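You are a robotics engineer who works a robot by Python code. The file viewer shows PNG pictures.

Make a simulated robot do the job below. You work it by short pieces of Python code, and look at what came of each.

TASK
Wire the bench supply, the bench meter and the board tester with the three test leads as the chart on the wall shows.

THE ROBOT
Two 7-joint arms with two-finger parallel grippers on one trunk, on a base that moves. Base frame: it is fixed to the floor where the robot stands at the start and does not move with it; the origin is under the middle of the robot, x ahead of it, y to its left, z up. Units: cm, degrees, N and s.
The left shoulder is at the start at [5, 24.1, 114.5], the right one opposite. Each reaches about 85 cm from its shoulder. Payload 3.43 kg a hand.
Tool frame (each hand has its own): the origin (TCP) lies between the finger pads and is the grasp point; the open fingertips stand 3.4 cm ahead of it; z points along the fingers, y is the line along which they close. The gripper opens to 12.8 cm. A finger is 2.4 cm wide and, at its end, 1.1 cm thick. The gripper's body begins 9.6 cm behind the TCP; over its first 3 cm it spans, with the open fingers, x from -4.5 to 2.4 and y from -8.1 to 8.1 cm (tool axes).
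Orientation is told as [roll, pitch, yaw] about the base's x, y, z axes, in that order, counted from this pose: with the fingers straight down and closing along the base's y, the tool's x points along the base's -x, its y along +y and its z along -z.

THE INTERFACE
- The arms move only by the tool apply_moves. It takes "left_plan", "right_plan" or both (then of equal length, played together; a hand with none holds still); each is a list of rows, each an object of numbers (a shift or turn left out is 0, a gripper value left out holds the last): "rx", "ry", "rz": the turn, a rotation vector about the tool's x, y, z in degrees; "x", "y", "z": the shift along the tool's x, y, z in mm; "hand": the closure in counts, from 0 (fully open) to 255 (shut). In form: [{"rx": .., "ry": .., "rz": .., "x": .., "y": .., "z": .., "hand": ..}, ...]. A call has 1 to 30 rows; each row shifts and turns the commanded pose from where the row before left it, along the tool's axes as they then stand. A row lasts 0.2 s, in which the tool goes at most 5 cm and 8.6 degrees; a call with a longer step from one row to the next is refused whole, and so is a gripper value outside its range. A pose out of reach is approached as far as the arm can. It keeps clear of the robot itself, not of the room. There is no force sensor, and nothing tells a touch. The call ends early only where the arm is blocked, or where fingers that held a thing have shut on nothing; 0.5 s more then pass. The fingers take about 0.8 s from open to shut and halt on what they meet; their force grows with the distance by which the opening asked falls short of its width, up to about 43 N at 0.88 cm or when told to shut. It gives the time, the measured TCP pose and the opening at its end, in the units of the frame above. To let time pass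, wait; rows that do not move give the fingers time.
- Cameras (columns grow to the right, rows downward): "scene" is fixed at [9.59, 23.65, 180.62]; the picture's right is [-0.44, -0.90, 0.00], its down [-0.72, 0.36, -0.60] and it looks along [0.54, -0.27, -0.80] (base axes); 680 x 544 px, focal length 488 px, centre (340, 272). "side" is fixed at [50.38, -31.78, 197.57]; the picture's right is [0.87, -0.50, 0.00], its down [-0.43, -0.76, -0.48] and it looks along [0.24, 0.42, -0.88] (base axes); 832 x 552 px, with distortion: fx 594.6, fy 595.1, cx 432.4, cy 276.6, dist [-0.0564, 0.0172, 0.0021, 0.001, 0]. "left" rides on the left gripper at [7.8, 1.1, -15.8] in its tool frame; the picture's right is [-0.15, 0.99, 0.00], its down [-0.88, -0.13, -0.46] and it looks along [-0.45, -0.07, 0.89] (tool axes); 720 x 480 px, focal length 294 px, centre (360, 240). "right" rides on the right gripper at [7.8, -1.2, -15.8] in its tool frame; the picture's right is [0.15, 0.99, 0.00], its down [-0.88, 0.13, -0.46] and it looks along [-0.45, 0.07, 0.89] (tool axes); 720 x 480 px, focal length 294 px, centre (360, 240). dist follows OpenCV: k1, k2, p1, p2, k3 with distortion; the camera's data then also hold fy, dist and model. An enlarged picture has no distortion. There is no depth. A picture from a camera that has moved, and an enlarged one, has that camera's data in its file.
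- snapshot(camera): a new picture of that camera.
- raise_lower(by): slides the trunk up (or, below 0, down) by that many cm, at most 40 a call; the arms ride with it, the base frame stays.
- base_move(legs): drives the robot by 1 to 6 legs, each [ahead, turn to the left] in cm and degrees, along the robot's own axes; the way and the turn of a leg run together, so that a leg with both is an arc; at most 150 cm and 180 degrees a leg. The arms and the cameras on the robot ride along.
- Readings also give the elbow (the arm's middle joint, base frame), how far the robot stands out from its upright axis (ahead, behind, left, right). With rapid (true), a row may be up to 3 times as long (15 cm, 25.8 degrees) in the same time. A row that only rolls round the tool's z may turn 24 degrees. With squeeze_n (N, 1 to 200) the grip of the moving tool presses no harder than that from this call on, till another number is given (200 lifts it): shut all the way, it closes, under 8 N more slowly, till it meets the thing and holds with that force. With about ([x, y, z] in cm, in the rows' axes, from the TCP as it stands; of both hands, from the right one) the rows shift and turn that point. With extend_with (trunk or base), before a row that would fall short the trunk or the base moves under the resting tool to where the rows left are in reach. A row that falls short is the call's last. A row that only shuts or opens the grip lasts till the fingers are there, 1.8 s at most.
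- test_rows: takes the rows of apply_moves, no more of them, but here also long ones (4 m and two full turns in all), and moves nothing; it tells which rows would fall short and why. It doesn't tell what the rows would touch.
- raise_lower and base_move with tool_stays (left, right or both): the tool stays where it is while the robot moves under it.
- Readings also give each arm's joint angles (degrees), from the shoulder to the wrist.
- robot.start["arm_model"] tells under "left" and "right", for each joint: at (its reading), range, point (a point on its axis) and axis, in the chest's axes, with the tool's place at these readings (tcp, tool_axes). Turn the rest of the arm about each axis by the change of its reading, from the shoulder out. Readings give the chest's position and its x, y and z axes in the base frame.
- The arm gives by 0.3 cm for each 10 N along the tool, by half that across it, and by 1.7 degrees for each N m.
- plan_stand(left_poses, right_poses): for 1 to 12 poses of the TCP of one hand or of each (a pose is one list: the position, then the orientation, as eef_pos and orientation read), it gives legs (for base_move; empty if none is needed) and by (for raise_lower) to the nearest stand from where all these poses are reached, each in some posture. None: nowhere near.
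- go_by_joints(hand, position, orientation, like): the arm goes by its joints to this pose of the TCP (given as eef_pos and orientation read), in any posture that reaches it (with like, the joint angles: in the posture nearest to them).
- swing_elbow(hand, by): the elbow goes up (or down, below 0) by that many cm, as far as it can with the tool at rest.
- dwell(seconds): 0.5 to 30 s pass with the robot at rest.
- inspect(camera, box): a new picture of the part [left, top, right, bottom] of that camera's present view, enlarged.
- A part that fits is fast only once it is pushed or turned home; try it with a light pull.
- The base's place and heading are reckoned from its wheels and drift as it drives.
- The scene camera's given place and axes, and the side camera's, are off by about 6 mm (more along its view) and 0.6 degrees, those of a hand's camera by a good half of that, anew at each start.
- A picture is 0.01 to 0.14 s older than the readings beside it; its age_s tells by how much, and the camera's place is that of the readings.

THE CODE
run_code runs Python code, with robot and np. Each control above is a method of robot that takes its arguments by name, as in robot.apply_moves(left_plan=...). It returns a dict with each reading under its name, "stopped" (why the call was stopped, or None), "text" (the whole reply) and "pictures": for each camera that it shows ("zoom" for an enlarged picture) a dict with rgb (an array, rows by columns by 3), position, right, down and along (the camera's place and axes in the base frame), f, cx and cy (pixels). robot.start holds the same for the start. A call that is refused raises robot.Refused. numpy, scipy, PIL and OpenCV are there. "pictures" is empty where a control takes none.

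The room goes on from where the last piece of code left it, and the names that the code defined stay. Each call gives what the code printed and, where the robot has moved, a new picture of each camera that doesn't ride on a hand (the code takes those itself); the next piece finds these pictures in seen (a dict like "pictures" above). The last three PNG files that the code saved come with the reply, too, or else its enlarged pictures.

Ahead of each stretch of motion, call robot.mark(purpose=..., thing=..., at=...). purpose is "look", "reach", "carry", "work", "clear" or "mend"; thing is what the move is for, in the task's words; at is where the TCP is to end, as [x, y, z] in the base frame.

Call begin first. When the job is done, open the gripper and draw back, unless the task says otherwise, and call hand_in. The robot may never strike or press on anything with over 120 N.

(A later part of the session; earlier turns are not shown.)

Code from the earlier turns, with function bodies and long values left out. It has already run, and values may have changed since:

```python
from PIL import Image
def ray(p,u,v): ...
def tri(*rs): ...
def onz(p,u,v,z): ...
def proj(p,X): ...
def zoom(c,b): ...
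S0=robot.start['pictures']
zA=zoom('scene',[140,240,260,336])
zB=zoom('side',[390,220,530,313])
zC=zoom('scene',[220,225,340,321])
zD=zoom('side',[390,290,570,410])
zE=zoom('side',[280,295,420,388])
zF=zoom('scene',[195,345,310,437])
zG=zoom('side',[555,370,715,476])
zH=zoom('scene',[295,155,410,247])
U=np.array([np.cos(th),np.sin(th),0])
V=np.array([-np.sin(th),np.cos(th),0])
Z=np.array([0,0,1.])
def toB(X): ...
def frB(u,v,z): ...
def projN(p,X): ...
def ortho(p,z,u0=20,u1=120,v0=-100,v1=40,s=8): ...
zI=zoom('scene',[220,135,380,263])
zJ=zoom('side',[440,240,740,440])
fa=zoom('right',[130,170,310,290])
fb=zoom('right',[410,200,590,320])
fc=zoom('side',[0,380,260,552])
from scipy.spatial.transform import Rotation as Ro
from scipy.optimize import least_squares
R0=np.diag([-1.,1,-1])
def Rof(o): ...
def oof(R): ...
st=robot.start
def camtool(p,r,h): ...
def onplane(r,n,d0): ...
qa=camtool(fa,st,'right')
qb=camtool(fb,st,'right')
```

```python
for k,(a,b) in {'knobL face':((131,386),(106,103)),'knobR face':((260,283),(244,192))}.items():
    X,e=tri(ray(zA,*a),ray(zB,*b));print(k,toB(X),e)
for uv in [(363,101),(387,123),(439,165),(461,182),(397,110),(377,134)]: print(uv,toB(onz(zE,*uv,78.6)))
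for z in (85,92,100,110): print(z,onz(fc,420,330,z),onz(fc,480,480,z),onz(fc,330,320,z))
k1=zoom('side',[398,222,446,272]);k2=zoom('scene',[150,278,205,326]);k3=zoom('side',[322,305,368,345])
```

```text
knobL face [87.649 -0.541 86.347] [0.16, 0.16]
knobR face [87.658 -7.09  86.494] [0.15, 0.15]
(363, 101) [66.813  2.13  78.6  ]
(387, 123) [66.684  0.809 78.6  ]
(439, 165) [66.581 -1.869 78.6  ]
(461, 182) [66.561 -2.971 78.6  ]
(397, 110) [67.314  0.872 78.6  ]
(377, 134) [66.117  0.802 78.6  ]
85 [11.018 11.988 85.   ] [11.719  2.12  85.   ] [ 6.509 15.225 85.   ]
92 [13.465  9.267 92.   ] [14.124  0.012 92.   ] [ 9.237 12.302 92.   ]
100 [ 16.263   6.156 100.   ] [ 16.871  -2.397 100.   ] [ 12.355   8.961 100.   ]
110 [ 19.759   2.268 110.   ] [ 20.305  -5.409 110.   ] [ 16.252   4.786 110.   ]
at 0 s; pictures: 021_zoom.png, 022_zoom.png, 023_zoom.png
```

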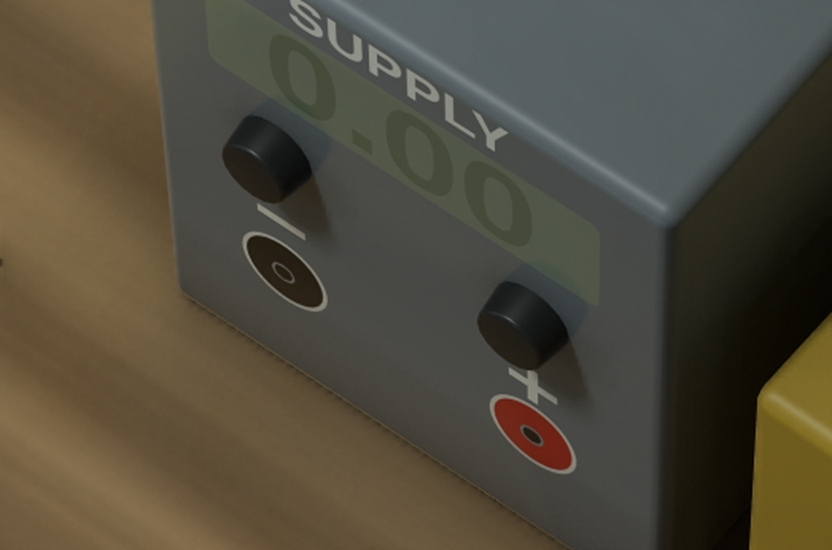

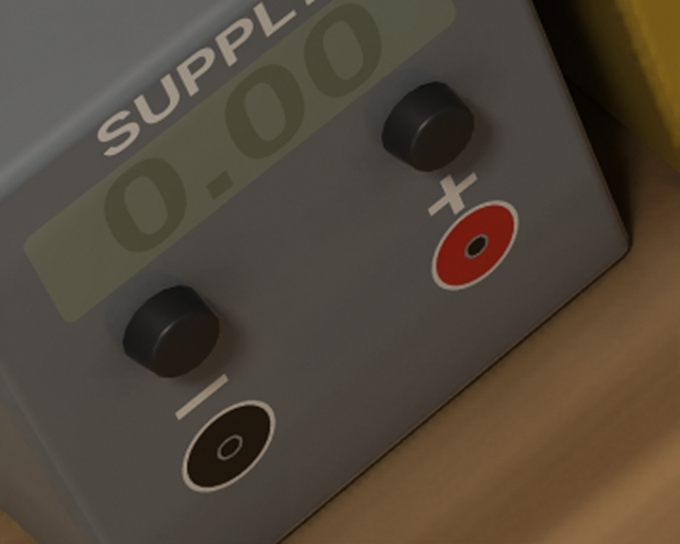

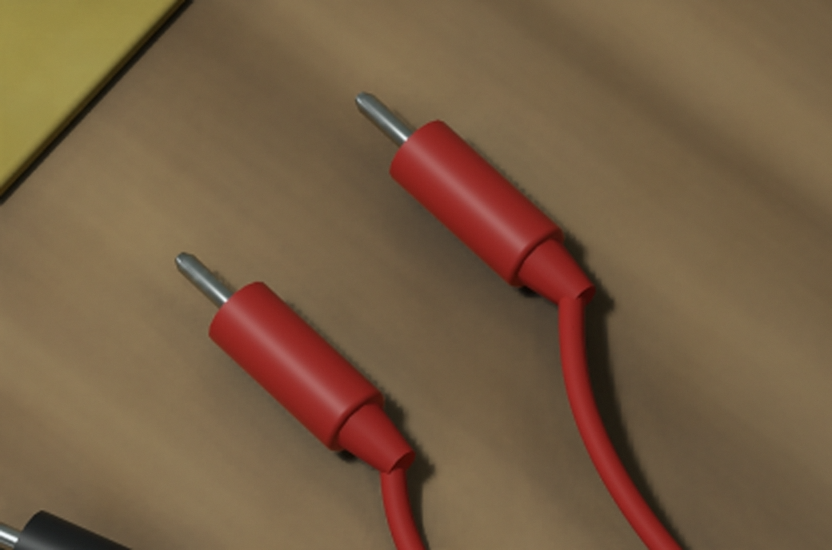

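```python
AM=st['arm_model']
def fk(h,q):
    m=AM[h];R=np.eye(3);t=np.zeros(3);ps=[]
    for i in range(7):
        a=np.array(m['axis'][i]);a=a/np.linalg.norm(a);p=np.array(m['point'][i]);ps.append(R@p+t)
        Ri=Ro.from_rotvec(a*np.radians(q[i]-m['at'][i])).as_matrix()
        t=R@(p-Ri@p)+t;R=R@Ri
    return R@np.array(m['tcp'])+t,R@np.array(m['tool_axes']).T,ps
def dirB(psi): p=np.radians(psi);return np.cos(p)*U+np.sin(p)*V
def Rtool(psi,al,flip=False):
    d=dirB(psi);a=np.radians(al)
    z=np.sin(a)*d-np.cos(a)*Z;x=-np.cos(a)*d-np.sin(a)*Z
    if flip:x=-x
    return np.array([x,np.cross(z,x),z]).T
def plugpose(tip,psi,al=25,flip=False,back=3.9,low=0.45):
    R=Rtool(psi,al,flip);C=np.array(tip)-back*dirB(psi)-low*Z
    return C-R@np.array([-1.2 if flip else 1.2,0,3.4]),R
def chest(u,v,hd,z=114.6):
    return frB(u,v,z),Ro.from_euler('z',hd+22.5,degrees=True).as_matrix()
def ik(h,t,R,ch,q0=None,w=0.004):
    tc=ch[1].T@(t-ch[0]);Rc=ch[1].T@R;m=AM[h];rg=np.array(m['range'])
    q0=np.array(m['at'] if q0 is None else q0,float)
    def f(q):
        p,Rr,_=fk(h,q);return np.r_[p-tc,20*Ro.from_matrix(Rr@Rc.T).as_rotvec(),w*(q-q0)]
    s=least_squares(f,np.clip(q0,rg[:,0]+3.1,rg[:,1]-3.1),bounds=(rg[:,0]+3,rg[:,1]-3),max_nfev=60)
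    ps=fk(h,s.x)[2]
    return s.x,np.linalg.norm(s.fun[:6]),toB(ch[1]@ps[3]+ch[0]),toB(ch[1]@ps[5]+ch[0])
np.set_printoptions(precision=1,suppress=True,linewidth=160)
Lp={'r1':plugpose(frB(66.8,2.2,78.6),87),'A':plugpose(frB(89.7,-15.7,82),0),'b1':plugpose(frB(57.7,2.3,78.6),103),'s-':plugpose(frB(89.7,-.6,82),0),'hook':(frB(80.5,-25,89.5),Rtool(-90,0)),'COM':plugpose(frB(89.7,-21.5,82),0)}
Rp={'y1':plugpose(frB(94,-67.5,78.6),-37,30),'t+':plugpose(frB(62,-21.3,82.3),0,30),'b2':plugpose(frB(54,1.3,78.6),103,30,True),'t-':plugpose(frB(62,-26.5,82.3),0,30,True)}
for c in[(27,-8.3,-12),(24,-12,0),(22,-20,0),(26,-15,-12)]:
    print(c)
    for h,PP in(('left',Lp),('right',Rp)):
        q=None
        for k,(t,R) in PP.items():
            q,e,el,wr=ik(h,t,R,chest(*c),q);print(' ',h,k,q,round(e,2),el,wr)
```

```text
(27, -8.3, -12)
  left r1 [-63.  144.   46.6 124.5 -87.8  62.3  -1.5] 9.23 [ 63.7  26.  125.1] [ 65.3   0.9 108.7]
  left A [ -63.   144.    47.3  110.5 -108.7   35.5  -87.4] 12.94 [ 63.7  26.  125.2] [ 72.4   1.4 110.3]
  left b1 [-63.  144.   46.8 131.6 -82.   61.2  19.1] 9.01 [ 63.7  26.  125.2] [ 61.6   1.  108.5]
  left s- [ -63.   144.    40.8  107.2 -107.7   43.1  -90.7] 3.4 [ 63.7  26.1 125. ] [ 74.3   3.8 107.8]
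  left hook [ -63.   144.    56.3  115.4  -95.6   36.1 -169. ] 18.37 [ 63.6  25.8 125.4] [ 69.3  -1.3 113.8]
  left COM [ -63.   144.    49.2  111.4 -108.9   32.5  -86.5] 16.99 [ 63.7  25.9 125.2] [ 71.9   0.8 111. ]
  right y1 [ -63.   144.    18.7   75.7  -83.8   18.3 -115.3] 10.03 [ 46.2 -55.1 124.5] [ 69.9 -58.2 106.2]
  right t+ [ -63.   144.    47.6  141.  -125.    47.8  -78.3] 6.47 [ 46.6 -54.5 125.2] [ 50.1 -29.5 108.8]
  right b2 [-63.  144.   45.2 137.2 -80.1  15.1 -31.2] 15.56 [ 46.5 -54.6 125.1] [ 51.9 -30.5 107.9]
  right t- [-63.  144.   43.8 141.   51.3 -51.8 -76.5] 3.87 [ 46.5 -54.6 125.1] [ 49.9 -30.3 107.6]
(24, -12, 0)
  left r1 [-63.  144.   48.5 121.8 -92.   57.5 -14.1] 12.36 [ 52.7  29.1 125.2] [ 61.    4.7 109.7]
  left A [ -63.   144.    49.2  110.6 -108.7   27.7  -97.7] 18.65 [ 52.7  29.1 125.2] [ 66.4   6.4 111.1]
  left b1 [-63.  144.   48.9 128.1 -85.6  59.9   5.8] 11.26 [ 52.7  29.1 125.2] [ 57.7   4.  109.4]
  left s- [ -63.   144.    43.   103.9 -104.3   31.5 -105.9] 9.38 [ 52.7  29.2 125. ] [ 69.3   9.8 109.2]
  left hook [ -63.   144.    56.5  118.8 -105.3   29.3 -169. ] 24.0 [ 52.7  29.  125.4] [ 62.3   3.1 113.4]
  left COM [ -63.   144.    51.2  112.4 -109.6   26.1  -95.6] 22.63 [ 52.7  29.1 125.3] [ 65.6   5.5 111.8]
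  right y1 [  58.8   39.3  -43.7   46.8 -142.1   66.2 -141.8] 0.02 [ 51.  -54.7 102.9] [ 80.9 -57.7 102.1]
  right t+ [  53.7   29.4  -82.6  141.  -150.4  112.   -85.3] 0.16 [ 51.7 -49.6  98.2] [ 45.8 -21.1 105.8]
  right b2 [  27.8    5.5  -50.5  110.8 -131.7   97.8  -34. ] 0.0 [ 44.6 -37.6  87.8] [ 57.7 -14.6 102.1]
  right t- [  44.3   36.4  -70.2  141.  -150.2  112.    82.6] 2.33 [ 47.7 -53.   96.4] [ 48.2 -24.4 105.8]
(22, -20, 0)
  left r1 [-63.  144.   44.  116.6 -92.7  61.1 -19.5] 8.41 [ 50.7  21.2 125.1] [ 61.5  -1.2 108.2]
  left A [ -63.   144.    45.9  105.6 -105.7   28.6 -103.6] 14.43 [ 50.7  21.2 125.1] [ 66.7   0.5 110.2]
  left b1 [-63.  144.   44.1 123.5 -87.   64.7   0.6] 7.07 [ 50.7  21.2 125.1] [ 58.   -2.2 107.7]
  left s- [ -63.   144.    38.3   96.5  -97.3   30.4 -116.1] 6.36 [ 50.7  21.3 124.9] [ 70.1   5.4 108.4]
  left hook [ -63.   144.    53.5  116.2 -108.2   32.  -169. ] 19.95 [ 50.7  21.  125.4] [ 61.7  -3.8 112.4]
  left COM [ -63.   144.    48.1  108.  -107.2   27.2 -100.6] 18.05 [ 50.7  21.1 125.2] [ 65.6  -0.8 110.9]
  right y1 [ -63.   144.    16.9   77.3  -88.1   23.8 -100.3] 6.78 [ 50.5 -61.9 124.4] [ 73.6 -60.1 105.2]
  right t+ [ -63.   144.    51.1  141.  -126.6   48.8  -66.3] 10.25 [ 50.7 -61.1 125.3] [ 49.  -35.3 110. ]
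  right b2 [-63.  144.   48.3 132.6 -83.6  13.3 -17.5] 20.23 [ 50.7 -61.1 125.2] [ 53.4 -35.9 109. ]
  right t- [ -63.   144.    48.6  141.  -126.7   52.8  113.6] 6.99 [ 50.7 -61.1 125.2] [ 49.  -35.8 109.1]
(26, -15, -12)
  left r1 [-63.  144.   42.  122.8 -89.5  66.1  -3.5] 5.54 [ 62.7  19.4 125. ] [ 65.3  -4.5 106.9]
  left A [ -63.   144.    44.5  108.  -107.6   38.2  -90.1] 8.79 [ 62.7  19.3 125.1] [ 72.8  -4.2 109.3]
  left b1 [-63.  144.   42.  130.8 -84.4  65.3  17.6] 5.23 [ 62.7  19.4 125. ] [ 61.2  -4.5 106.7]
  left s- [ -63.   144.    36.3  102.8 -105.2   43.8  -95.4] 0.01 [ 62.7  19.5 124.9] [ 75.5  -0.6 106.5]
  left hook [ -63.   144.    54.8  114.4  -96.7   40.9 -169. ] 14.46 [ 62.6  19.1 125.4] [ 69.   -7.6 113.2]
  left COM [ -63.   144.    46.8  109.2 -108.    35.3  -88.8] 12.59 [ 62.7  19.3 125.2] [ 72.1  -5.  110.2]
  right y1 [ -63.   144.    24.6   81.2  -94.3   21.8 -104.5] 10.56 [ 45.3 -61.7 124.6] [ 69.3 -60.7 106.5]
  right t+ [ -63.   144.    51.   141.  -124.1   42.7  -78.5] 10.44 [ 45.6 -61.2 125.3] [ 49.2 -35.6 109.9]
  right b2 [-63.  144.   48.9 138.  -81.8  13.9 -26.5] 20.94 [ 45.6 -61.2 125.2] [ 50.7 -36.3 109.2]
  right t- [ -63.   144.    48.3  141.  -126.2   46.8  102.4] 7.16 [ 45.6 -61.2 125.2] [ 49.1 -36.1 109. ]
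at 0 s; pictures: none, as the robot has not moved
```

```python
def iksw(h,t,R,ch,sw,q0=None):
    # sw: 0 elbow down, 90 elbow out
    tc=ch[1].T@(t-ch[0]);Rc=ch[1].T@R;m=AM[h];rg=np.array(m['range']);sg=1 if h=='left' else -1
    S=np.array(m['point'][1]);W=tc-23.6*Rc[:,2];n=(W-S)/np.linalg.norm(W-S)
    dn=-Z+n*n[2];dn/=np.linalg.norm(dn);out=np.cross(n,dn)*sg
    s_=np.radians(sw);e=np.cos(s_)*dn+np.sin(s_)*out
    def f(q):
        p,Rr,ps=fk(h,q);E=ps[3]-S;E=E-n*(E@n);E/=np.linalg.norm(E)
        return np.r_[p-tc,20*Ro.from_matrix(Rr@Rc.T).as_rotvec(),3*(E-e)]
    best=None
    for q00 in ([q0] if q0 is not None else [[45,40,-55,80,-140,75,-110],[45,40,-55,80,-140,75,60]]):
        s=least_squares(f,np.clip(q00,rg[:,0]+1.1,rg[:,1]-1.1),bounds=(rg[:,0]+1,rg[:,1]-1),max_nfev=40)
        if best is None or s.cost<best.cost:best=s
        if s.cost<1e-3:break
    ps=fk(h,best.x)[2]
    return best.x,np.linalg.norm(best.fun),toB(ch[1]@ps[3]+ch[0]),toB(ch[1]@ps[5]+ch[0])
for c in[(27,-9,-10,118)]:
    print(c)
    for h,PP in(('left',Lp),('right',Rp)):
        for k,(t,R) in PP.items():
          for sw in(30,60,85):
            q,e,el,wr=iksw(h,t,R,chest(*c),sw);print(' ',h,k,sw,q,round(e,2),el,wr)
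```

```text
(27, -9, -10, 118)
  left r1 30 [  61.3   20.7  -84.4  100.5 -119.3  114.    -5. ] 2.19 [ 63.4  18.3 103.9] [ 66.  -11.6 103. ]
  left r1 60 [  62.3   20.4  -85.3  100.2 -118.3  114.    -4.5] 0.7 [ 63.7  18.1 104.3] [ 66.  -11.9 103.1]
  left r1 85 [  71.9   20.   -96.4  100.1 -109.4  105.9   -0.5] 0.0 [ 65.5  17.6 108.5] [ 66.  -12.  103.1]
  left A 30 [  49.6    1.6  -49.8   75.9 -163.    94.5 -123.9] 0.4 [60.1  9.  98.9] [ 75.5 -15.7 106.5]
  left A 60 [  61.3    8.5  -68.9   75.9 -145.1   88.3 -111.2] 0.0 [ 63.6  11.8 103.8] [ 75.5 -15.7 106.5]
  left A 85 [  76.3   11.1  -91.4   75.9 -126.9   77.5 -100. ] 0.0 [ 66.3  12.6 110.7] [ 75.5 -15.7 106.5]
  left b1 30 [  59.8   21.5  -87.2  109.9 -109.9  114.    22.5] 2.14 [ 63.   18.8 103.2] [ 60.9 -11.2 103. ]
  left b1 60 [  60.6   21.1  -87.9  109.6 -109.2  114.    22.9] 0.64 [ 63.2  18.5 103.5] [ 60.9 -11.5 103.1]
  left b1 85 [  71.7   20.2  -99.5  109.5 -100.9  104.    25.9] 0.0 [ 65.4  17.7 108.3] [ 60.9 -11.6 103.1]
  left s- 30 [  35.2   17.5  -32.1   96.8 -163.    98.5 -138.5] 0.12 [55.9 18.8 94.6] [ 75.5  -0.6 106.5]
  left s- 60 [  51.    32.   -57.8   96.8 -143.6   89.  -119.7] 0.0 [ 60.2  24.8 101.7] [ 75.5  -0.6 106.5]
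  left s- 85 [  72.4   37.6  -87.2   96.8 -129.    75.9 -106. ] 0.0 [ 63.4  26.7 110.3] [ 75.5  -0.6 106.5]
  left hook 30 [  68.6  -20.4  -39.9   36.2 -149.4  101.2  140.5] 0.0 [ 60.8  -2.7 109. ] [ 80.5 -25.  113.1]
  left hook 60 [  76.2  -15.   -66.2   36.2 -120.    94.5  147.1] 0.0 [ 62.8  -0.8 111.7] [ 80.5 -25.  113.1]
  left hook 85 [ 83.8 -13.3 -88.2  36.3 -96.2  87.1 149.6] 0.0 [ 63.6  -0.2 114.8] [ 80.5 -25.  113.1]
  left COM 30 [  54.7   -7.3  -53.2   62.8 -163.    90.4 -120.9] 0.45 [ 60.4   4.  101.3] [ 75.5 -21.5 106.5]
  left COM 60 [  64.4   -2.2  -70.9   62.8 -145.2   85.5 -110.7] 0.0 [ 63.3   6.  105.2] [ 75.5 -21.5 106.5]
  left COM 85 [  77.    -0.3  -92.2   62.8 -125.4   76.3 -101.2] 0.0 [ 65.4   6.5 110.9] [ 75.5 -21.5 106.5]
  right y1 30 [  63.2   18.7  -22.9   24.  -162.2   57.2 -157.6] 0.0 [ 53.  -47.4 106.3] [ 80.9 -57.7 102.1]
  right y1 60 [  67.2   23.5  -53.8   23.9 -136.5   54.  -151.1] 0.0 [ 52.7 -49.  107.8] [ 80.9 -57.7 102.1]
  right y1 85 [  72.3   25.4  -80.4   23.9 -114.4   49.8 -147.3] 0.0 [ 52.9 -49.8 109.6] [ 80.9 -57.7 102.1]
  right t+ 30 [  37.2   28.4  -76.1  139.2 -163.   107.5 -104.8] 1.15 [ 42.6 -49.5  95.8] [ 46.1 -21.5 106.2]
  right t+ 60 [  47.2   29.7  -86.   139.5 -159.5  104.7  -95.1] 0.0 [ 45.6 -50.6  99.2] [ 45.6 -21.3 105.8]
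  right t+ 85 [  73.3   26.8 -108.2  139.5 -148.    94.1  -73.6] 0.0 [ 52.3 -50.4 109.2] [ 45.6 -21.3 105.8]
  right b2 30 [  27.9    6.7  -59.6  108.6 -129.6   92.   -38.8] 0.0 [ 42.6 -38.2  91.1] [ 57.7 -14.6 102.1]
  right b2 60 [  50.9   14.6  -82.2  108.6 -114.3   71.1  -25.7] 0.0 [ 50.2 -43.6  99. ] [ 57.7 -14.6 102.1]
  right b2 85 [  71.5   13.8 -102.5  108.6 -103.7   51.6  -18.1] 0.0 [ 55.2 -44.  107.9] [ 57.7 -14.6 102.1]
  right t- 30 [  25.2   37.3  -60.9  143.  -163.   102.6   62.8] 1.12 [ 36.4 -52.8  95.2] [ 46.4 -26.7 106.2]
  right t- 60 [  38.8   41.1  -75.7  143.  -160.2   99.3   74.8] 0.33 [ 40.  -55.   99.1] [ 46.  -26.3 105.8]
  right t- 85 [  69.8   40.9 -105.3  143.  -151.4   89.4   96.7] 0.33 [ 47.1 -56.2 109. ] [ 46.  -26.3 105.8]
at 0 s; pictures: none, as the robot has not moved
```

```python
def plist(t,R): return [float(x) for x in t]+[float(x) for x in oof(R)]
Lp={'r1':plugpose(frB(66.8,2.2,78.6),87,22),'A':plugpose(frB(89.7,-15.7,82),0,22),'b1':plugpose(frB(57.7,2.3,78.6),103,22),'s-':plugpose(frB(89.7,-.6,82),0,22),'hook':(frB(91,-24,91),Rtool(0,20)),'COM':plugpose(frB(89.7,-21.5,82),0,18)}
Rp={'y1':plugpose(frB(94,-67.5,78.6),-37,30,True),'y1up':plugpose(frB(92,-66,86),-37,30,True),'t+':plugpose(frB(61,-21.3,82.3),0,30,True),'b2':plugpose(frB(54,1.3,78.6),103,25,True),'t-':plugpose(frB(65,-26.5,82.3),0,25,True)}
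print(robot.plan_stand(left_poses=[plist(*p) for p in Lp.values()],right_poses=[plist(*p) for p in Rp.values()])['text'])
def emu(t,R,c):
    ch=chest(*c);o=ch[0].copy();o[2]=0
    return ch[1].T@(t-o),ch[1].T@R
for c in[(27,-9,-10),(26,-7,-6),(25,-12,-8)]:
    print(c,robot.plan_stand(left_poses=[plist(*emu(*p,c)) for p in Lp.values()],right_poses=[plist(*emu(*p,c)) for p in Rp.values()])['text'])
    for h,PP in(('left',Lp),('right',Rp)):
        for k,p in PP.items():
            q,e,el,wr=iksw(h,*p,chest(*c),75)
            print('  ',k,q,round(e,2),el,wr,robot.plan_stand(**{h+'_poses':[plist(*emu(*p,c))]})['text'][:70].replace('\n',' '))
```

```text
legs: [[0.0, -14.0], [30.92, 0.0], [0.0, 29.0]]
by: 0.0
(27, -9, -10) legs: None
by: None
   r1 [  66.9   23.1  -84.2  105.1 -112.4  114.    -2.7] 0.01 [ 64.5  19.3 103.3] [ 66.1 -10.7 103.6] legs: [] by: 0.0
   A [  73.9   10.5  -80.1   74.9 -128.1   85.8 -107. ] 0.0 [ 66.   12.4 106.4] [ 76.8 -15.7 107. ] legs: [[7.5, 0.0]] by: 0.0
   b1 [  66.    23.4  -87.1  115.2 -103.5  113.1   25.7] 0.0 [ 64.3  19.6 102.8] [ 60.6 -10.3 103.6] legs: [] by: 0.0
   s- [  67.9   36.2  -73.7   95.9 -127.5   85.6 -113.5] 0.0 [ 63.1  26.1 105.3] [ 76.8  -0.6 107. ] legs: [] by: 0.0
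   hook [  85.1  -16.   -77.1   27.1 -120.8   80.  -126.6] 0.0 [ 63.   -1.5 112.5] [ 82.9 -24.  113.2] legs: [[15.0, 0.0]] by: 0.0
   COM [  76.7   -2.4  -80.5   56.1 -123.2   83.8 -112. ] 0.0 [ 65.2   5.4 107.8] [ 78.6 -21.5 107.6] legs: [[7.5, 0.0]] by: 0.0
   y1 [  72.    29.   -69.8   32.4 -124.4   56.9   34.6] 0.0 [ 51.9 -51.5 106.6] [ 80.9 -57.7 102.1] legs: [[15.0, 0.0]] by: 0.0
   y1up [  75.4   38.9  -69.5   54.  -125.7   69.5   43. ] 0.0 [ 48.9 -55.6 108.9] [ 78.9 -56.2 109.5] legs: [[7.5, 0.0]] by: 0.0
   t+ [  66.    26.9  -95.3  143.  -145.1  104.5   99.9] 0.37 [ 51.2 -50.2 102.8] [ 45.  -20.9 105.8] legs: [] by: 0.0
   b2 [  67.4   11.2  -91.6  110.7 -106.7   68.   -14.8] 0.0 [ 55.  -42.5 102.7] [ 57.2 -12.6 103.1] legs: [] by: 0.0
   t- [  62.7   41.   -82.7  138.6 -136.9   94.8   81.9] 0.0 [ 46.2 -56.  103.5] [ 50.8 -26.5 106.8] legs: [] by: 0.0
(26, -7, -6) legs: None
by: None
   r1 [  68.6   14.3  -85.2   95.9 -113.3  113.2   -7.1] 0.0 [ 62.4  19.2 103.6] [ 66.1 -10.7 103.6] legs: [] by: 0.0
   A [  75.6   -0.4  -81.1   61.5 -127.2   82.2 -112. ] 0.0 [ 63.2  11.1 107.2] [ 76.8 -15.7 107. ] legs: [[7.5, 0.0]] by: 0.0
   b1 [  67.7   15.4  -87.9  106.8 -103.9  113.    21.3] 0.0 [ 62.2  19.7 103.1] [ 60.6 -10.3 103.6] legs: [] by: 0.0
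   s- [  71.1   26.2  -76.6   86.6 -127.    83.9 -115.7] 0.0 [ 61.9  25.5 105.7] [ 76.8  -0.6 107. ] legs: [] by: 0.0
   hook [  86.1  -22.   -82.5   22.1 -115.5   72.6 -128.3] 2.2 [ 59.9   0.1 113. ] [ 80.7 -21.5 112.7] legs: [[22.5, 0.0]] by: 0.0
   COM [  78.6  -16.8  -81.    35.1 -121.7   78.5 -120.9] 0.0 [ 60.8   2.7 109.2] [ 78.6 -21.5 107.6] legs: [[15.0, 0.0]] by: 0.0
   y1 [  71.3   33.8  -67.8   30.  -122.7   55.7   30.9] 0.0 [ 52.3 -49.8 106.7] [ 80.9 -57.7 102.1] legs: [[15.0, 0.0]] by: 0.0
   y1up [  74.3   44.5  -67.5   52.8 -124.6   68.4   40.2] 0.0 [ 48.9 -54.2 109. ] [ 78.9 -56.2 109.5] legs: [[7.5, 0.0]] by: 0.0
   t+ [  63.1   33.3  -91.   143.  -144.   105.    96.8] 1.63 [ 50.8 -49.3 102.4] [ 46.4 -19.8 105.8] legs: [[-7.5, 0.0]] by: 0.0
   b2 [  66.3   19.   -89.6  114.7 -107.2   68.4  -15. ] 0.0 [ 54.9 -42.5 102.6] [ 57.2 -12.6 103.1] legs: [] by: 0.0
   t- [  57.6   49.7  -76.9  141.  -137.3   93.6   78.8] 0.0 [ 44.4 -55.7 103.4] [ 50.8 -26.5 106.8] legs: [] by: 0.0
(25, -12, -8) legs: None
by: None
   r1 [  66.3   25.6  -82.3  103.5 -115.   113.8   -9.8] 0.0 [ 61.2  19.  103.3] [ 66.1 -10.7 103.6] legs: [] by: 0.0
   A [  74.2   11.4  -79.4   72.1 -127.3   83.5 -112.2] 0.0 [ 63.3  11.2 106.6] [ 76.8 -15.7 107. ] legs: [[7.5, 0.0]] by: 0.0
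   b1 [  65.3   27.1  -85.1  114.5 -105.9  114.    18.4] 0.0 [ 60.7  19.8 102.8] [ 60.6 -10.3 103.6] legs: [] by: 0.0
   s- [  68.5   36.   -73.    90.8 -126.3   82.8 -119.9] 0.0 [ 60.   24.3 105.5] [ 76.8  -0.6 107. ] legs: [] by: 0.0
   hook [  86.1  -18.5  -76.7   18.5 -119.2   76.9 -134.1] 0.0 [ 60.2  -4.4 113.1] [ 82.9 -24.  113.2] legs: [[15.0, 0.0]] by: 0.0
   COM [  77.    -1.7  -80.1   53.4 -122.5   82.  -116.9] 0.0 [ 62.8   4.1 108. ] [ 78.6 -21.5 107.6] legs: [[15.0, 0.0]] by: 0.0
   y1 [  72.    28.3  -70.1   33.1 -126.1   58.    38.5] 0.0 [ 51.5 -53.3 106.5] [ 80.9 -57.7 102.1] legs: [[15.0, 0.0]] by: 0.0
   y1up [  75.6   37.8  -69.9   54.3 -126.9   70.7   46.3] 0.0 [ 48.9 -57.4 108.9] [ 78.9 -56.2 109.5] legs: [[7.5, 0.0]] by: 0.0
   t+ [  67.2   22.6  -94.8  138.8 -143.7  104.7  101.9] 0.0 [ 51.9 -50.3 103. ] [ 44.6 -21.3 105.8] legs: [] by: 0.0
   b2 [  68.     7.3  -91.   104.4 -105.6   67.5  -15.3] 0.0 [ 54.8 -42.5 103. ] [ 57.2 -12.6 103.1] legs: [] by: 0.0
   t- [  64.9   35.8  -84.1  134.4 -136.1   96.1   85.2] 0.0 [ 48.  -56.3 103.6] [ 50.8 -26.5 106.8] legs: [] by: 0.0
at 0 s; pictures: scene, side
```

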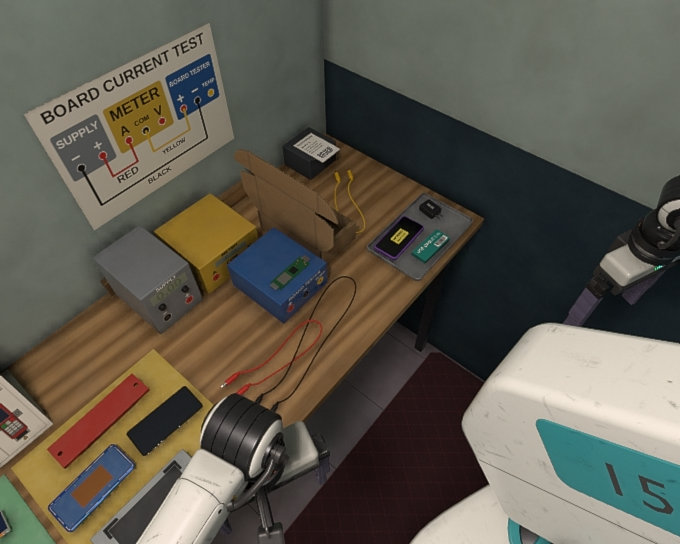

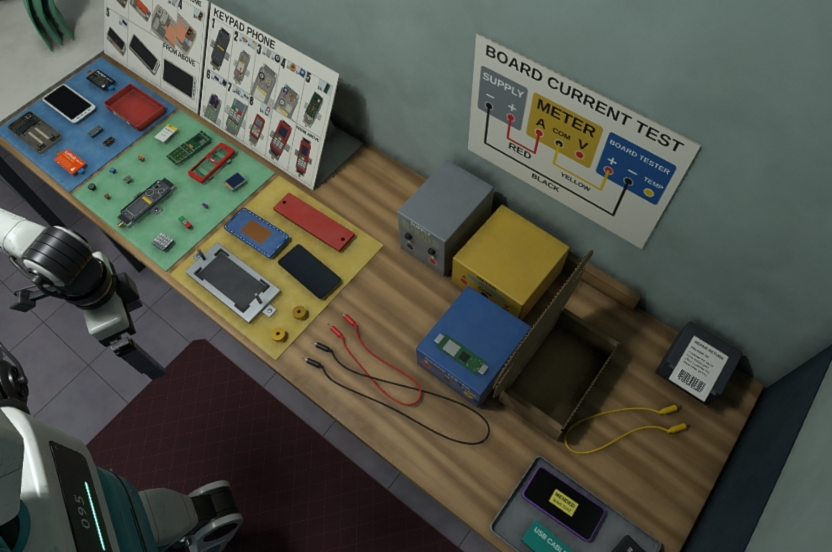

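```python
def row(t0,R0_,t1,R1,hand=None):
    s=R0_.T@(t1-t0)*10;rv=Ro.from_matrix(R0_.T@R1).as_rotvec(degrees=True)
    r=dict(x=float(s[0]),y=float(s[1]),z=float(s[2]),rx=float(rv[0]),ry=float(rv[1]),rz=float(rv[2]))
    if hand is not None:r['hand']=float(hand)
    return r
def cur(h,r): return np.array(r[h+'_eef_pos'],float),Rof(r[h+'_orientation'])
for c in[(27,-9,-10),(26,-15,-10)]:
    print(c)
    for h,PP in(('left',Lp),('right',Rp)):
        for k,p in PP.items():
            r=robot.test_rows(**{h+'_plan':[row(*cur(h,st),*emu(*p,c))]})
            print('  ',k,r['text'][:420].replace('\n',' | '))
print(r.keys())
```

```text
(27, -9, -10)
   r1 left hand would fall short: row 1 (row 1: joint 1, 2 at its end (1 is at the shoulder); short by 11.1 cm and 33.0 degrees; another posture of the arm reaches the last pose; with extend_with the robot looks for a place from which the rows are in reach)
   A left hand would fall short: row 1 (row 1: joint 1, 2 at its end (1 is at the shoulder); short by 19.7 cm and 11.0 degrees; another posture of the arm reaches the last pose; with extend_with the robot looks for a place from which the rows are in reach)
   b1 left hand would fall short: row 1 (row 1: joint 1, 2 at its end (1 is at the shoulder); short by 11.5 cm and 41.0 degrees; another posture of the arm reaches the last pose; with extend_with the robot looks for a place from which the rows are in reach)
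   s- left hand would fall short: row 1 (row 1: joint 1, 2 at its end (1 is at the shoulder); short by 4.5 cm and 3.0 degrees; another posture of the arm reaches the last pose; with extend_with the robot looks for a place from which the rows are in reach)
   hook left hand would fall short: row 1 (row 1: joint 1, 2 at its end (1 is at the shoulder); short by 28.4 cm and 12.0 degrees; another posture of the arm reaches the last pose; with extend_with the robot looks for a place from which the rows are in reach)
   COM left hand would fall short: row 1 (row 1: joint 1, 2 at its end (1 is at the shoulder); short by 25.6 cm and 10.0 degrees; another posture of the arm reaches the last pose; with extend_with the robot looks for a place from which the rows are in reach)
   y1 right hand would fall short: row 1 (row 1: joint 7 at its end (1 is at the shoulder); short by 40.8 cm and 122.0 degrees; another posture of the arm reaches the last pose; with extend_with the robot looks for a place from which the rows are in reach)
   y1up right hand would fall short: row 1 (row 1: joint 7 at its end (1 is at the shoulder); short by 36.1 cm and 121.0 degrees; another posture of the arm reaches the last pose; with extend_with the robot looks for a place from which the rows are in reach)
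   t+ right hand would fall short: row 1 (row 1: joint 4 at its end (1 is at the shoulder); short by 20.7 cm and 89.0 degrees; another posture of the arm reaches the last pose; with extend_with the robot looks for a place from which the rows are in reach)
   b2 right hand would fall short: row 1 (row 1: joint 1, 2 at its end (1 is at the shoulder); short by 19.6 cm and 25.0 degrees; another posture of the arm reaches the last pose; with extend_with the robot looks for a place from which the rows are in reach)
   t- right hand would fall short: row 1 (row 1: joint 4 at its end (1 is at the shoulder); short by 11.6 cm and 54.0 degrees; another posture of the arm reaches the last pose; with extend_with the robot looks for a place from which the rows are in reach)
(26, -15, -10)
   r1 left hand would fall short: row 1 (row 1: joint 1, 2 at its end (1 is at the shoulder); short by 6.3 cm and 19.0 degrees; another posture of the arm reaches the last pose; with extend_with the robot looks for a place from which the rows are in reach)
   A left hand would fall short: row 1 (row 1: joint 1, 2 at its end (1 is at the shoulder); short by 14.0 cm and 7.0 degrees; another posture of the arm reaches the last pose; with extend_with the robot looks for a place from which the rows are in reach)
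   b1 left hand would fall short: row 1 (row 1: joint 1, 2 at its end (1 is at the shoulder); short by 6.5 cm and 24.0 degrees; another posture of the arm reaches the last pose; with extend_with the robot looks for a place from which the rows are in reach)
   s- every row is in reach
   hook left hand would fall short: row 1 (row 1: joint 1, 2 at its end (1 is at the shoulder); short by 23.2 cm and 11.0 degrees; another posture of the arm reaches the last pose; with extend_with the robot looks for a place from which the rows are in reach)
   COM left hand would fall short: row 1 (row 1: joint 1, 2 at its end (1 is at the shoulder); short by 20.2 cm and 9.0 degrees; another posture of the arm reaches the last pose; with extend_with the robot looks for a place from which the rows are in reach)
   y1 right hand would fall short: row 1 (row 1: joint 7 at its end (1 is at the shoulder); short by 39.5 cm and 119.0 degrees; another posture of the arm reaches the last pose; with extend_with the robot looks for a place from which the rows are in reach)
   y1up right hand would fall short: row 1 (row 1: joint 1, 7 at its end (1 is at the shoulder); short by 34.5 cm and 117.0 degrees; another posture of the arm reaches the last pose; with extend_with the robot looks for a place from which the rows are in reach)
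   t+ right hand would fall short: row 1 (row 1: joint 4 at its end (1 is at the shoulder); short by 24.0 cm and 93.0 degrees; another posture of the arm reaches the last pose; with extend_with the robot looks for a place from which the rows are in reach)
   b2 right hand would fall short: row 1 (row 1: joint 1, 2 at its end (1 is at the shoulder); short by 25.9 cm and 29.0 degrees; another posture of the arm reaches the last pose; with extend_with the robot looks for a place from which the rows are in reach)
   t- right hand would fall short: row 1 (row 1: joint 1, 2 at its end (1 is at the shoulder); short by 5.6 cm and 23.0 degrees; another posture of the arm reaches the last pose; with extend_with the robot looks for a place from which the rows are in reach)
dict_keys(['stopped', 'text', 'right hand would fall short', 'pictures'])
at 0 s; pictures: scene, side
```

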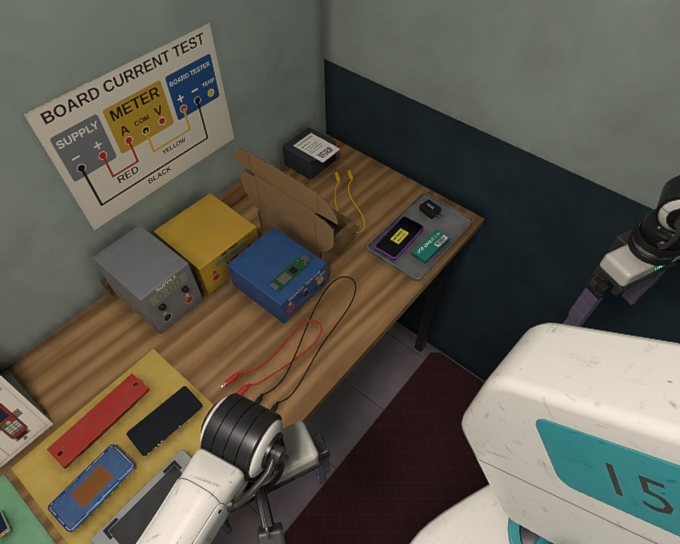

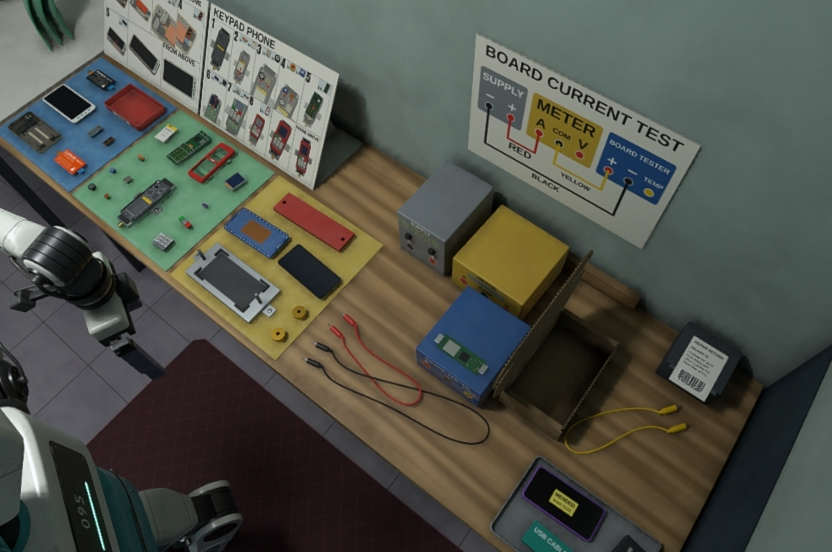

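```python
robot.mark(purpose='reach',thing='red test lead',at=[float(x) for x in Lp['r1'][0]])
r=robot.base_move(legs=[[18,0],[11.5,11.5]]);print(r['text'])
def snap(c): return robot.snapshot(camera=c)['pictures'][c]
sL1=snap('left');sR1=snap('right');r1_=r
Image.fromarray(np.vstack([sL1['rgb'],sR1['rgb']])).save('hands.png')
```

```text
t: 2.6
left_eef_pos: [50.95, 30.95, 111.0]
left_orientation: [0.1, 0.0, 11.1]
left_gripper_width: 12.8
left_joint angles: [-5.9, 126.2, 40.6, 128.3, -42.6, 89.1, -126.7]
left_elbow: [28.02, 49.88, 133.71]
right_eef_pos: [65.28, -29.49, 110.89]
right_orientation: [0.0, -0.1, 11.2]
right_gripper_width: 12.78
right_joint angles: [11.4, 118.5, 13.6, 118.9, -52.7, 96.8, -148.2]
right_elbow: [42.51, -48.68, 129.88]
trunk travel left (down, up): [-31.6, 8.5]
robot x, y, heading: [28.67, 0.91, 11.2]
stands out: [34.7, 28.0, 55.5, 58.5]
chest position: [28.86, 0.93, 114.48]
chest axes: [[0.9809, 0.1943, -0.0005], [-0.1943, 0.9809, -0.0001], [0.0005, 0.0002, 1.0]]
at 3 s; pictures: scene, side, hands.png
```

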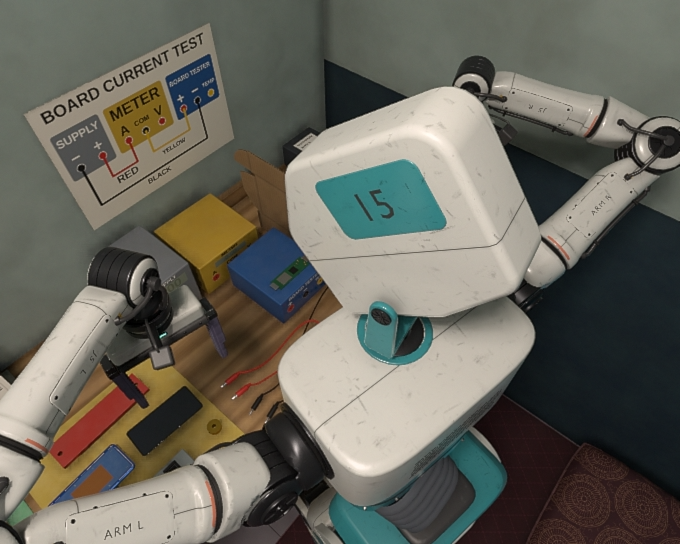

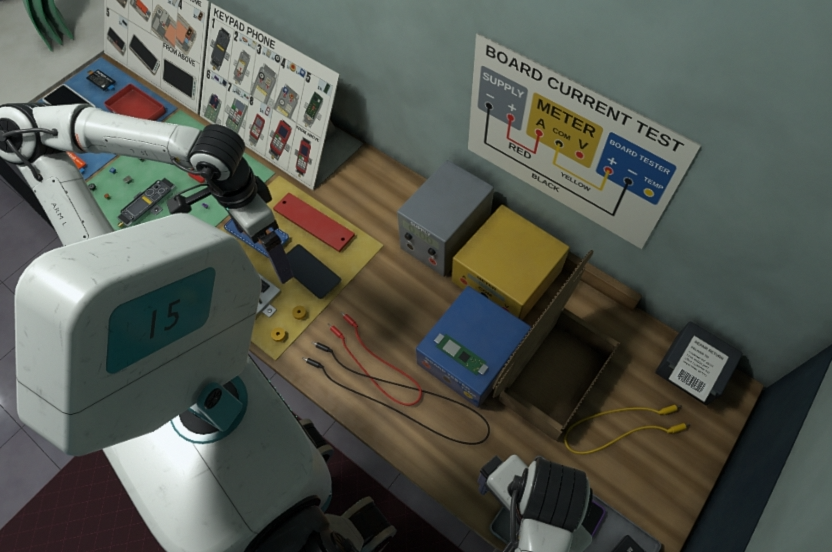

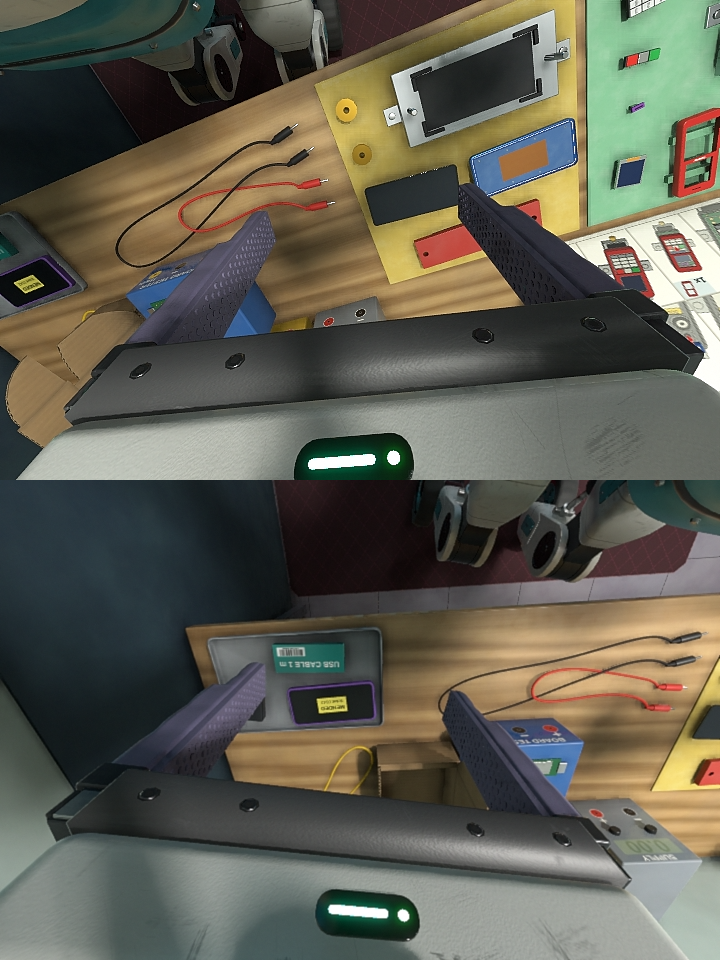

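```python
L1a=zoom('left',[230,115,380,215]);L1b=zoom('left',[285,275,405,355]);L1c=zoom('left',[245,130,485,290])
```

```text
at 3 s; pictures: 089_zoom.png, 090_zoom.png, 091_zoom.png
```

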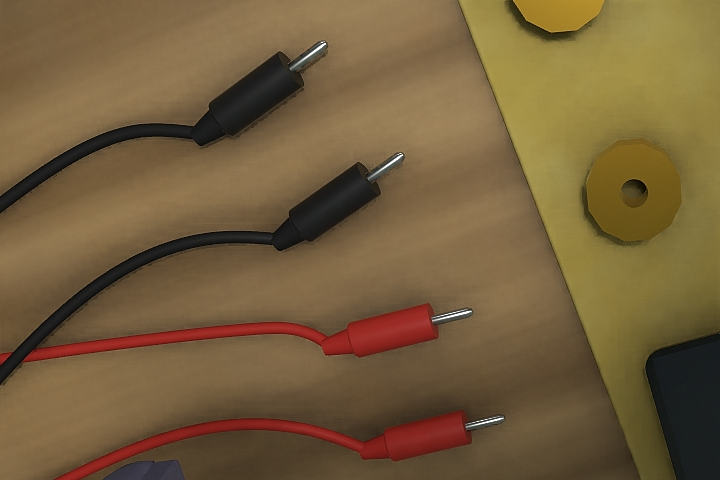

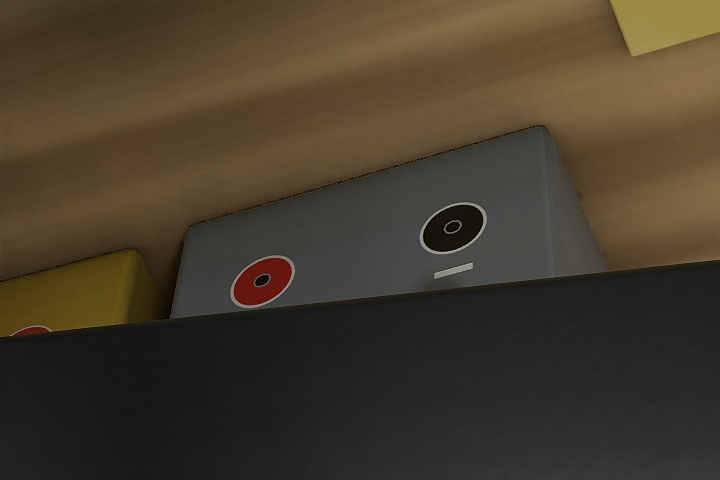

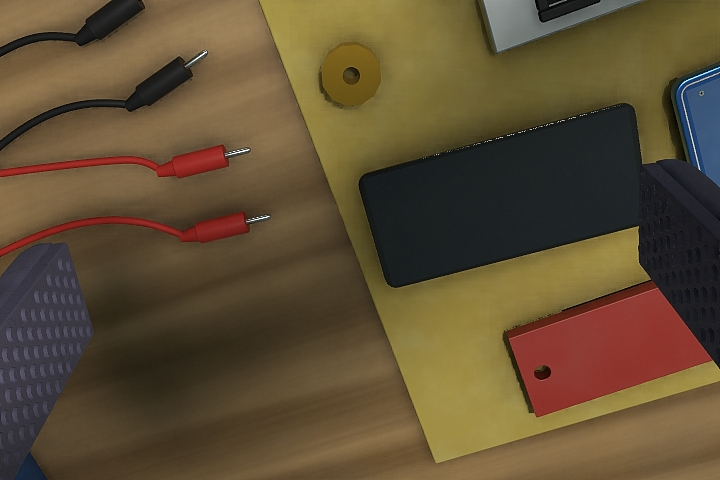

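```python
R1a=zoom('right',[570,140,720,240]);R1b=zoom('right',[480,230,660,350]);R1c=zoom('side',[225,205,325,295])
```

```text
at 3 s; pictures: 092_zoom.png, 093_zoom.png, 094_zoom.png
```

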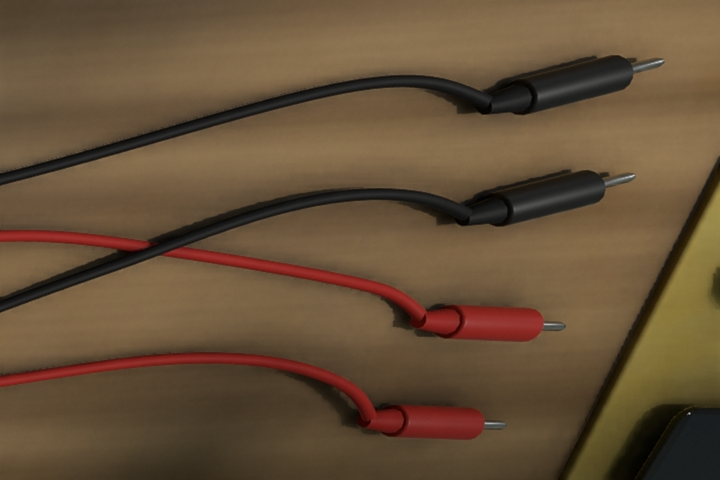

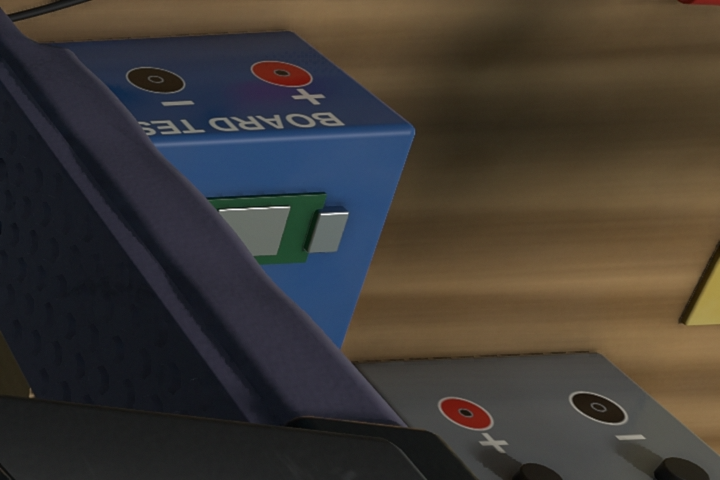

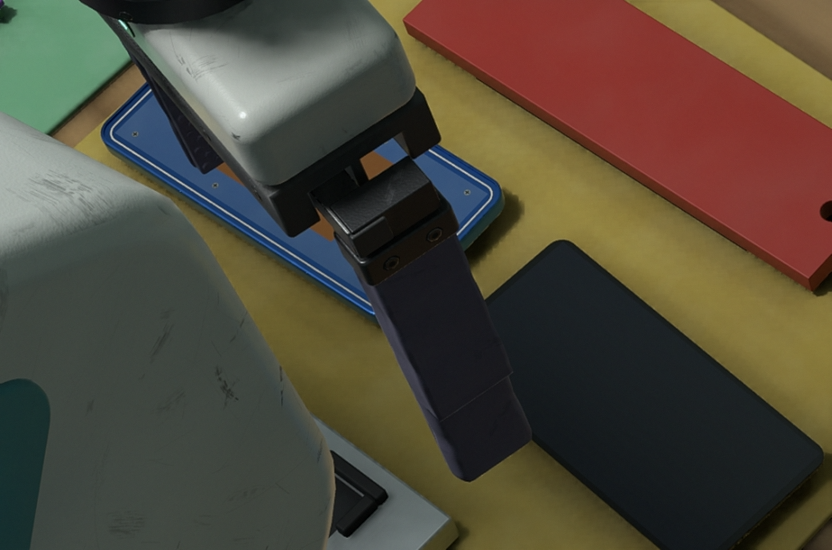

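```python
np.set_printoptions(precision=3,suppress=True,linewidth=170)
for h,p in(('left',L1a),('right',R1a)):
    q=camtool(p,r1_,h);print(h,[q[k] for k in('position','right','down','along')])
    t,R,_=fk(h,r1_[h+'_joint angles']);A=np.array(r1_['chest axes']).T;print(A@t+r1_['chest position'],r1_[h+'_eef_pos'])
def cR(p):
    M=np.array([p['right'],p['down'],p['along']]).T;u_,s_,v_=np.linalg.svd(M);return u_@v_
MNT={'left':[],'right':[]}
def addm(h,p,r):
    q=camtool(p,r,h);MNT[h].append((q['position'],cR(q)))
for h in MNT: addm(h,S0[h],st)
addm('left',L1a,r1_);addm('right',R1a,r1_)
NOM={'left':np.array([7.8,1.1,-15.8]),'right':np.array([7.8,-1.2,-15.8])}
def mount(h): return NOM[h],Ro.from_matrix([m[1] for m in MNT[h]]).mean().as_matrix()
OBS=[]  # cam,pose id,pic,u,v,point
def ob(cam,pid,pic,**kw):
    for k,(u,v) in kw.items():OBS.append((cam,pid,pic,u,v,k))
ob('scene',None,zA,sm=(157,439),sp=(280,338),A=(432,211))
ob('side',None,zB,sm=(120,158),sp=(253,245),A=(438,363))
ob('scene',None,k2,sm=(230,447),sp=(476,246));ob('side',None,k1,sm=(284,272),sp=(532,434))
ob('scene',None,zC,tp=(401,471),tm=(487,391),tt=(568,315));ob('side',None,zD,tp=(169,341),tm=(263,409),tt=(360,479))
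ob('scene',None,zF,r1t=(155,250),r1e=(268,162),r2e=(332,231))
ob('side',None,k3,r1t=(359,96),r1e=(585,295),r2t=(179,256),r2e=(403,462))
ob('side',None,zE,b1t=(189,279),b2t=(134,372),b1e=(314,332),b2e=(260,426))
ob('scene',None,zH,y1t=(240,92),y2t=(315,80));ob('side',None,zG,y1t=(654,187),y2t=(702,282))
ob('left',1,L1a,b2t=(327,44),b1t=(404,155),r2t=(472,312),r1t=(505,419),r1e=(362,451),r2e=(323,347),b1e=(275,243),b2e=(196,138))
ob('left',1,L1b,sp=(262,281),sm=(453,227),mat=(632,56))
ob('right',1,R1a,b2t=(664,62),b1t=(635,176),r2t=(565,326),r1t=(506,425),r1e=(368,420),r2e=(421,321))
ob('right',1,R1b,tm=(155,79),tp=(282,73),sp=(466,413),sm=(598,408),mat=(685,325))
TOBS=[] # tool-fixed known points
TOBS+=[('right',fa,541,56,[1.2,-6.39,3.4]),('right',fa,542,185,[-1.2,-6.39,3.4]),('right',fb,163,42,[1.2,6.39,3.4]),('right',fb,127,157,[-1.2,6.39,3.4])]
TOBS+=[('left',L1c,66,243,[1.2,-6.4,3.4]),('left',L1c,93,334,[-1.2,-6.4,3.4]),('left',L1c,640,165,[1.2,6.4,3.4]),('left',L1c,639,261,[-1.2,6.4,3.4])]
CAMS=['scene','side','left','right']
COR={c:np.zeros(6) for c in CAMS};PN={};W={}
def fix(p,cam,pid=None):
    c=COR[cam]+PN.get((cam,pid),0);R=cR(p);q=dict(p)
    q['position']=p['position']+R@c[:3];R2=R@Ro.from_rotvec(c[3:],degrees=True).as_matrix()
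    q['right'],q['down'],q['along']=R2.T;return q
def toolcam(p,h):
    t,R=mount(h);q=dict(p);q['position']=t;q['right'],q['down'],q['along']=R.T;return fix(q,h)
SAMEZ=[['r1t','r2t','b1t','b2t','r1e','r2e','b1e','b2e','y1t','y2t'],['sm','sp'],['tp','tm','tt']]
def BA(verbose=True):
    names=sorted({o[5] for o in OBS});pids=sorted({(o[0],o[1]) for o in OBS if o[1] is not None})
    for n in names:
        if n not in W: W[n]=tri(*[ray(fix(o[2],o[0]),o[3],o[4]) for o in OBS if o[5]==n])[0]
    x0=np.concatenate([COR[c] for c in CAMS]+[PN.get(k,np.zeros(6)) for k in pids]+[W[n] for n in names])
    pics={}
    for o in OBS: pics.setdefault(id(o[2]),[]).append(o)
    def f(x):
        i=0;res=[]
        for c in CAMS:
            COR[c]=x[i:i+6];i+=6;res.append(COR[c]/(np.array([.9,.9,1.2,.7,.7,.7]) if c in('scene','side') else np.array([.3,.3,.3,.35,.35,.35])))
        for k in pids: PN[k]=x[i:i+6];i+=6;res.append(PN[k]/np.array([.06,.06,.06,.07,.07,.07]))
        for n in names: W[n]=x[i:i+3];i+=3
        for g in SAMEZ:
            z=np.array([W[n][2] for n in g if n in W]);res.append((z-z.mean())/.05)
        for h,p,u,v,X in TOBS: res.append((proj(toolcam(p,h),X)-[u,v])/p['f']*20/.05)
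        f.e=[]
        for os_ in pics.values():
            q=fix(os_[0][2],os_[0][0],os_[0][1])
            for o in os_:
                e=proj(q,W[o[5]])-[o[3],o[4]];d=np.linalg.norm(W[o[5]]-q['position'])
                res.append(e/np.hypot(1.2,(0.01 if len(o[5])<3 else 0.04)*q['f']/d));f.e.append((o[0],o[1],o[5],e))
        return np.concatenate(res)
    s=least_squares(f,x0,loss='soft_l1',f_scale=2,max_nfev=15);f(s.x)
    C=np.linalg.inv(s.jac.T@s.jac);sd=np.sqrt(np.diag(C))[-3*len(names):].reshape(-1,3)
    print('cost',s.cost,len(s.fun)-len(x0))
    for c in CAMS:print(c,COR[c])
    for n,d in zip(names,sd):
        if verbose is True or n in verbose:print(n,toB(W[n]),d)
    print([e for e in f.e if np.abs(e[3]).max()>3.5])
BA()
```

```text
left [array([  7.792,   1.036, -15.678]), array([-0.144,  0.99 ,  0.002]), array([-0.881, -0.127, -0.456]), array([-0.451, -0.067,  0.89 ])]
[ 50.988  30.9   110.975] [50.95, 30.95, 111.0]
right [array([  7.713,  -0.995, -15.813]), array([ 0.145,  0.989, -0.001]), array([-0.881,  0.129, -0.455]), array([-0.45 ,  0.067,  0.891])]
[ 65.378 -29.377 110.94 ] [65.28, -29.49, 110.89]
cost 64.71757789085584 86
scene [-0.013  0.03   0.234 -0.001  0.136  0.212]
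side [-0.102 -0.109 -0.62  -0.011 -0.16  -0.317]
left [-0.213  0.007  0.69   0.022  0.263 -0.45 ]
right [ 0.241  0.024  0.103 -0.404 -0.183 -0.264]
A [ 87.924 -15.698  82.451] [0.309 0.185 0.367]
b1e [58.174 -2.814 79.678] [0.14  0.163 0.278]
b1t [56.958  2.224 79.664] [0.136 0.164 0.278]
b2e [54.359 -3.739 79.681] [0.136 0.162 0.278]
b2t [53.155  1.297 79.678] [0.134 0.16  0.276]
mat [85.391  5.942 79.343] [0.225 0.248 0.324]
r1e [65.745 -3.073 79.678] [0.153 0.166 0.276]
r1t [66.212  2.07  79.66 ] [0.152 0.175 0.28 ]
r2e [61.875 -2.765 79.685] [0.143 0.163 0.275]
r2t [62.351  2.4   79.668] [0.144 0.17  0.279]
sm [87.181 -0.709 83.016] [0.215 0.204 0.277]
sp [87.269 -7.149 83.045] [0.221 0.19  0.274]
tm [ 67.287 -26.412  83.129] [0.172 0.157 0.248]
tp [ 67.23  -21.155  83.129] [0.164 0.157 0.247]
tt [ 67.416 -31.672  83.102] [0.191 0.163 0.252]
y1t [ 93.485 -67.225  79.623] [0.424 0.252 0.281]
y2t [ 91.147 -70.45   79.631] [0.424 0.263 0.28 ]
[('side', None, 'A', array([5.75 , 0.538])), ('scene', None, 'sm', array([ 5.562, -0.113])), ('scene', None, 'sp', array([ 4.949, -0.226])), ('side', None, 'r1e', array([-4.916,  0.98 ]))]
at 3 s; pictures: none, as the robot has not moved
```

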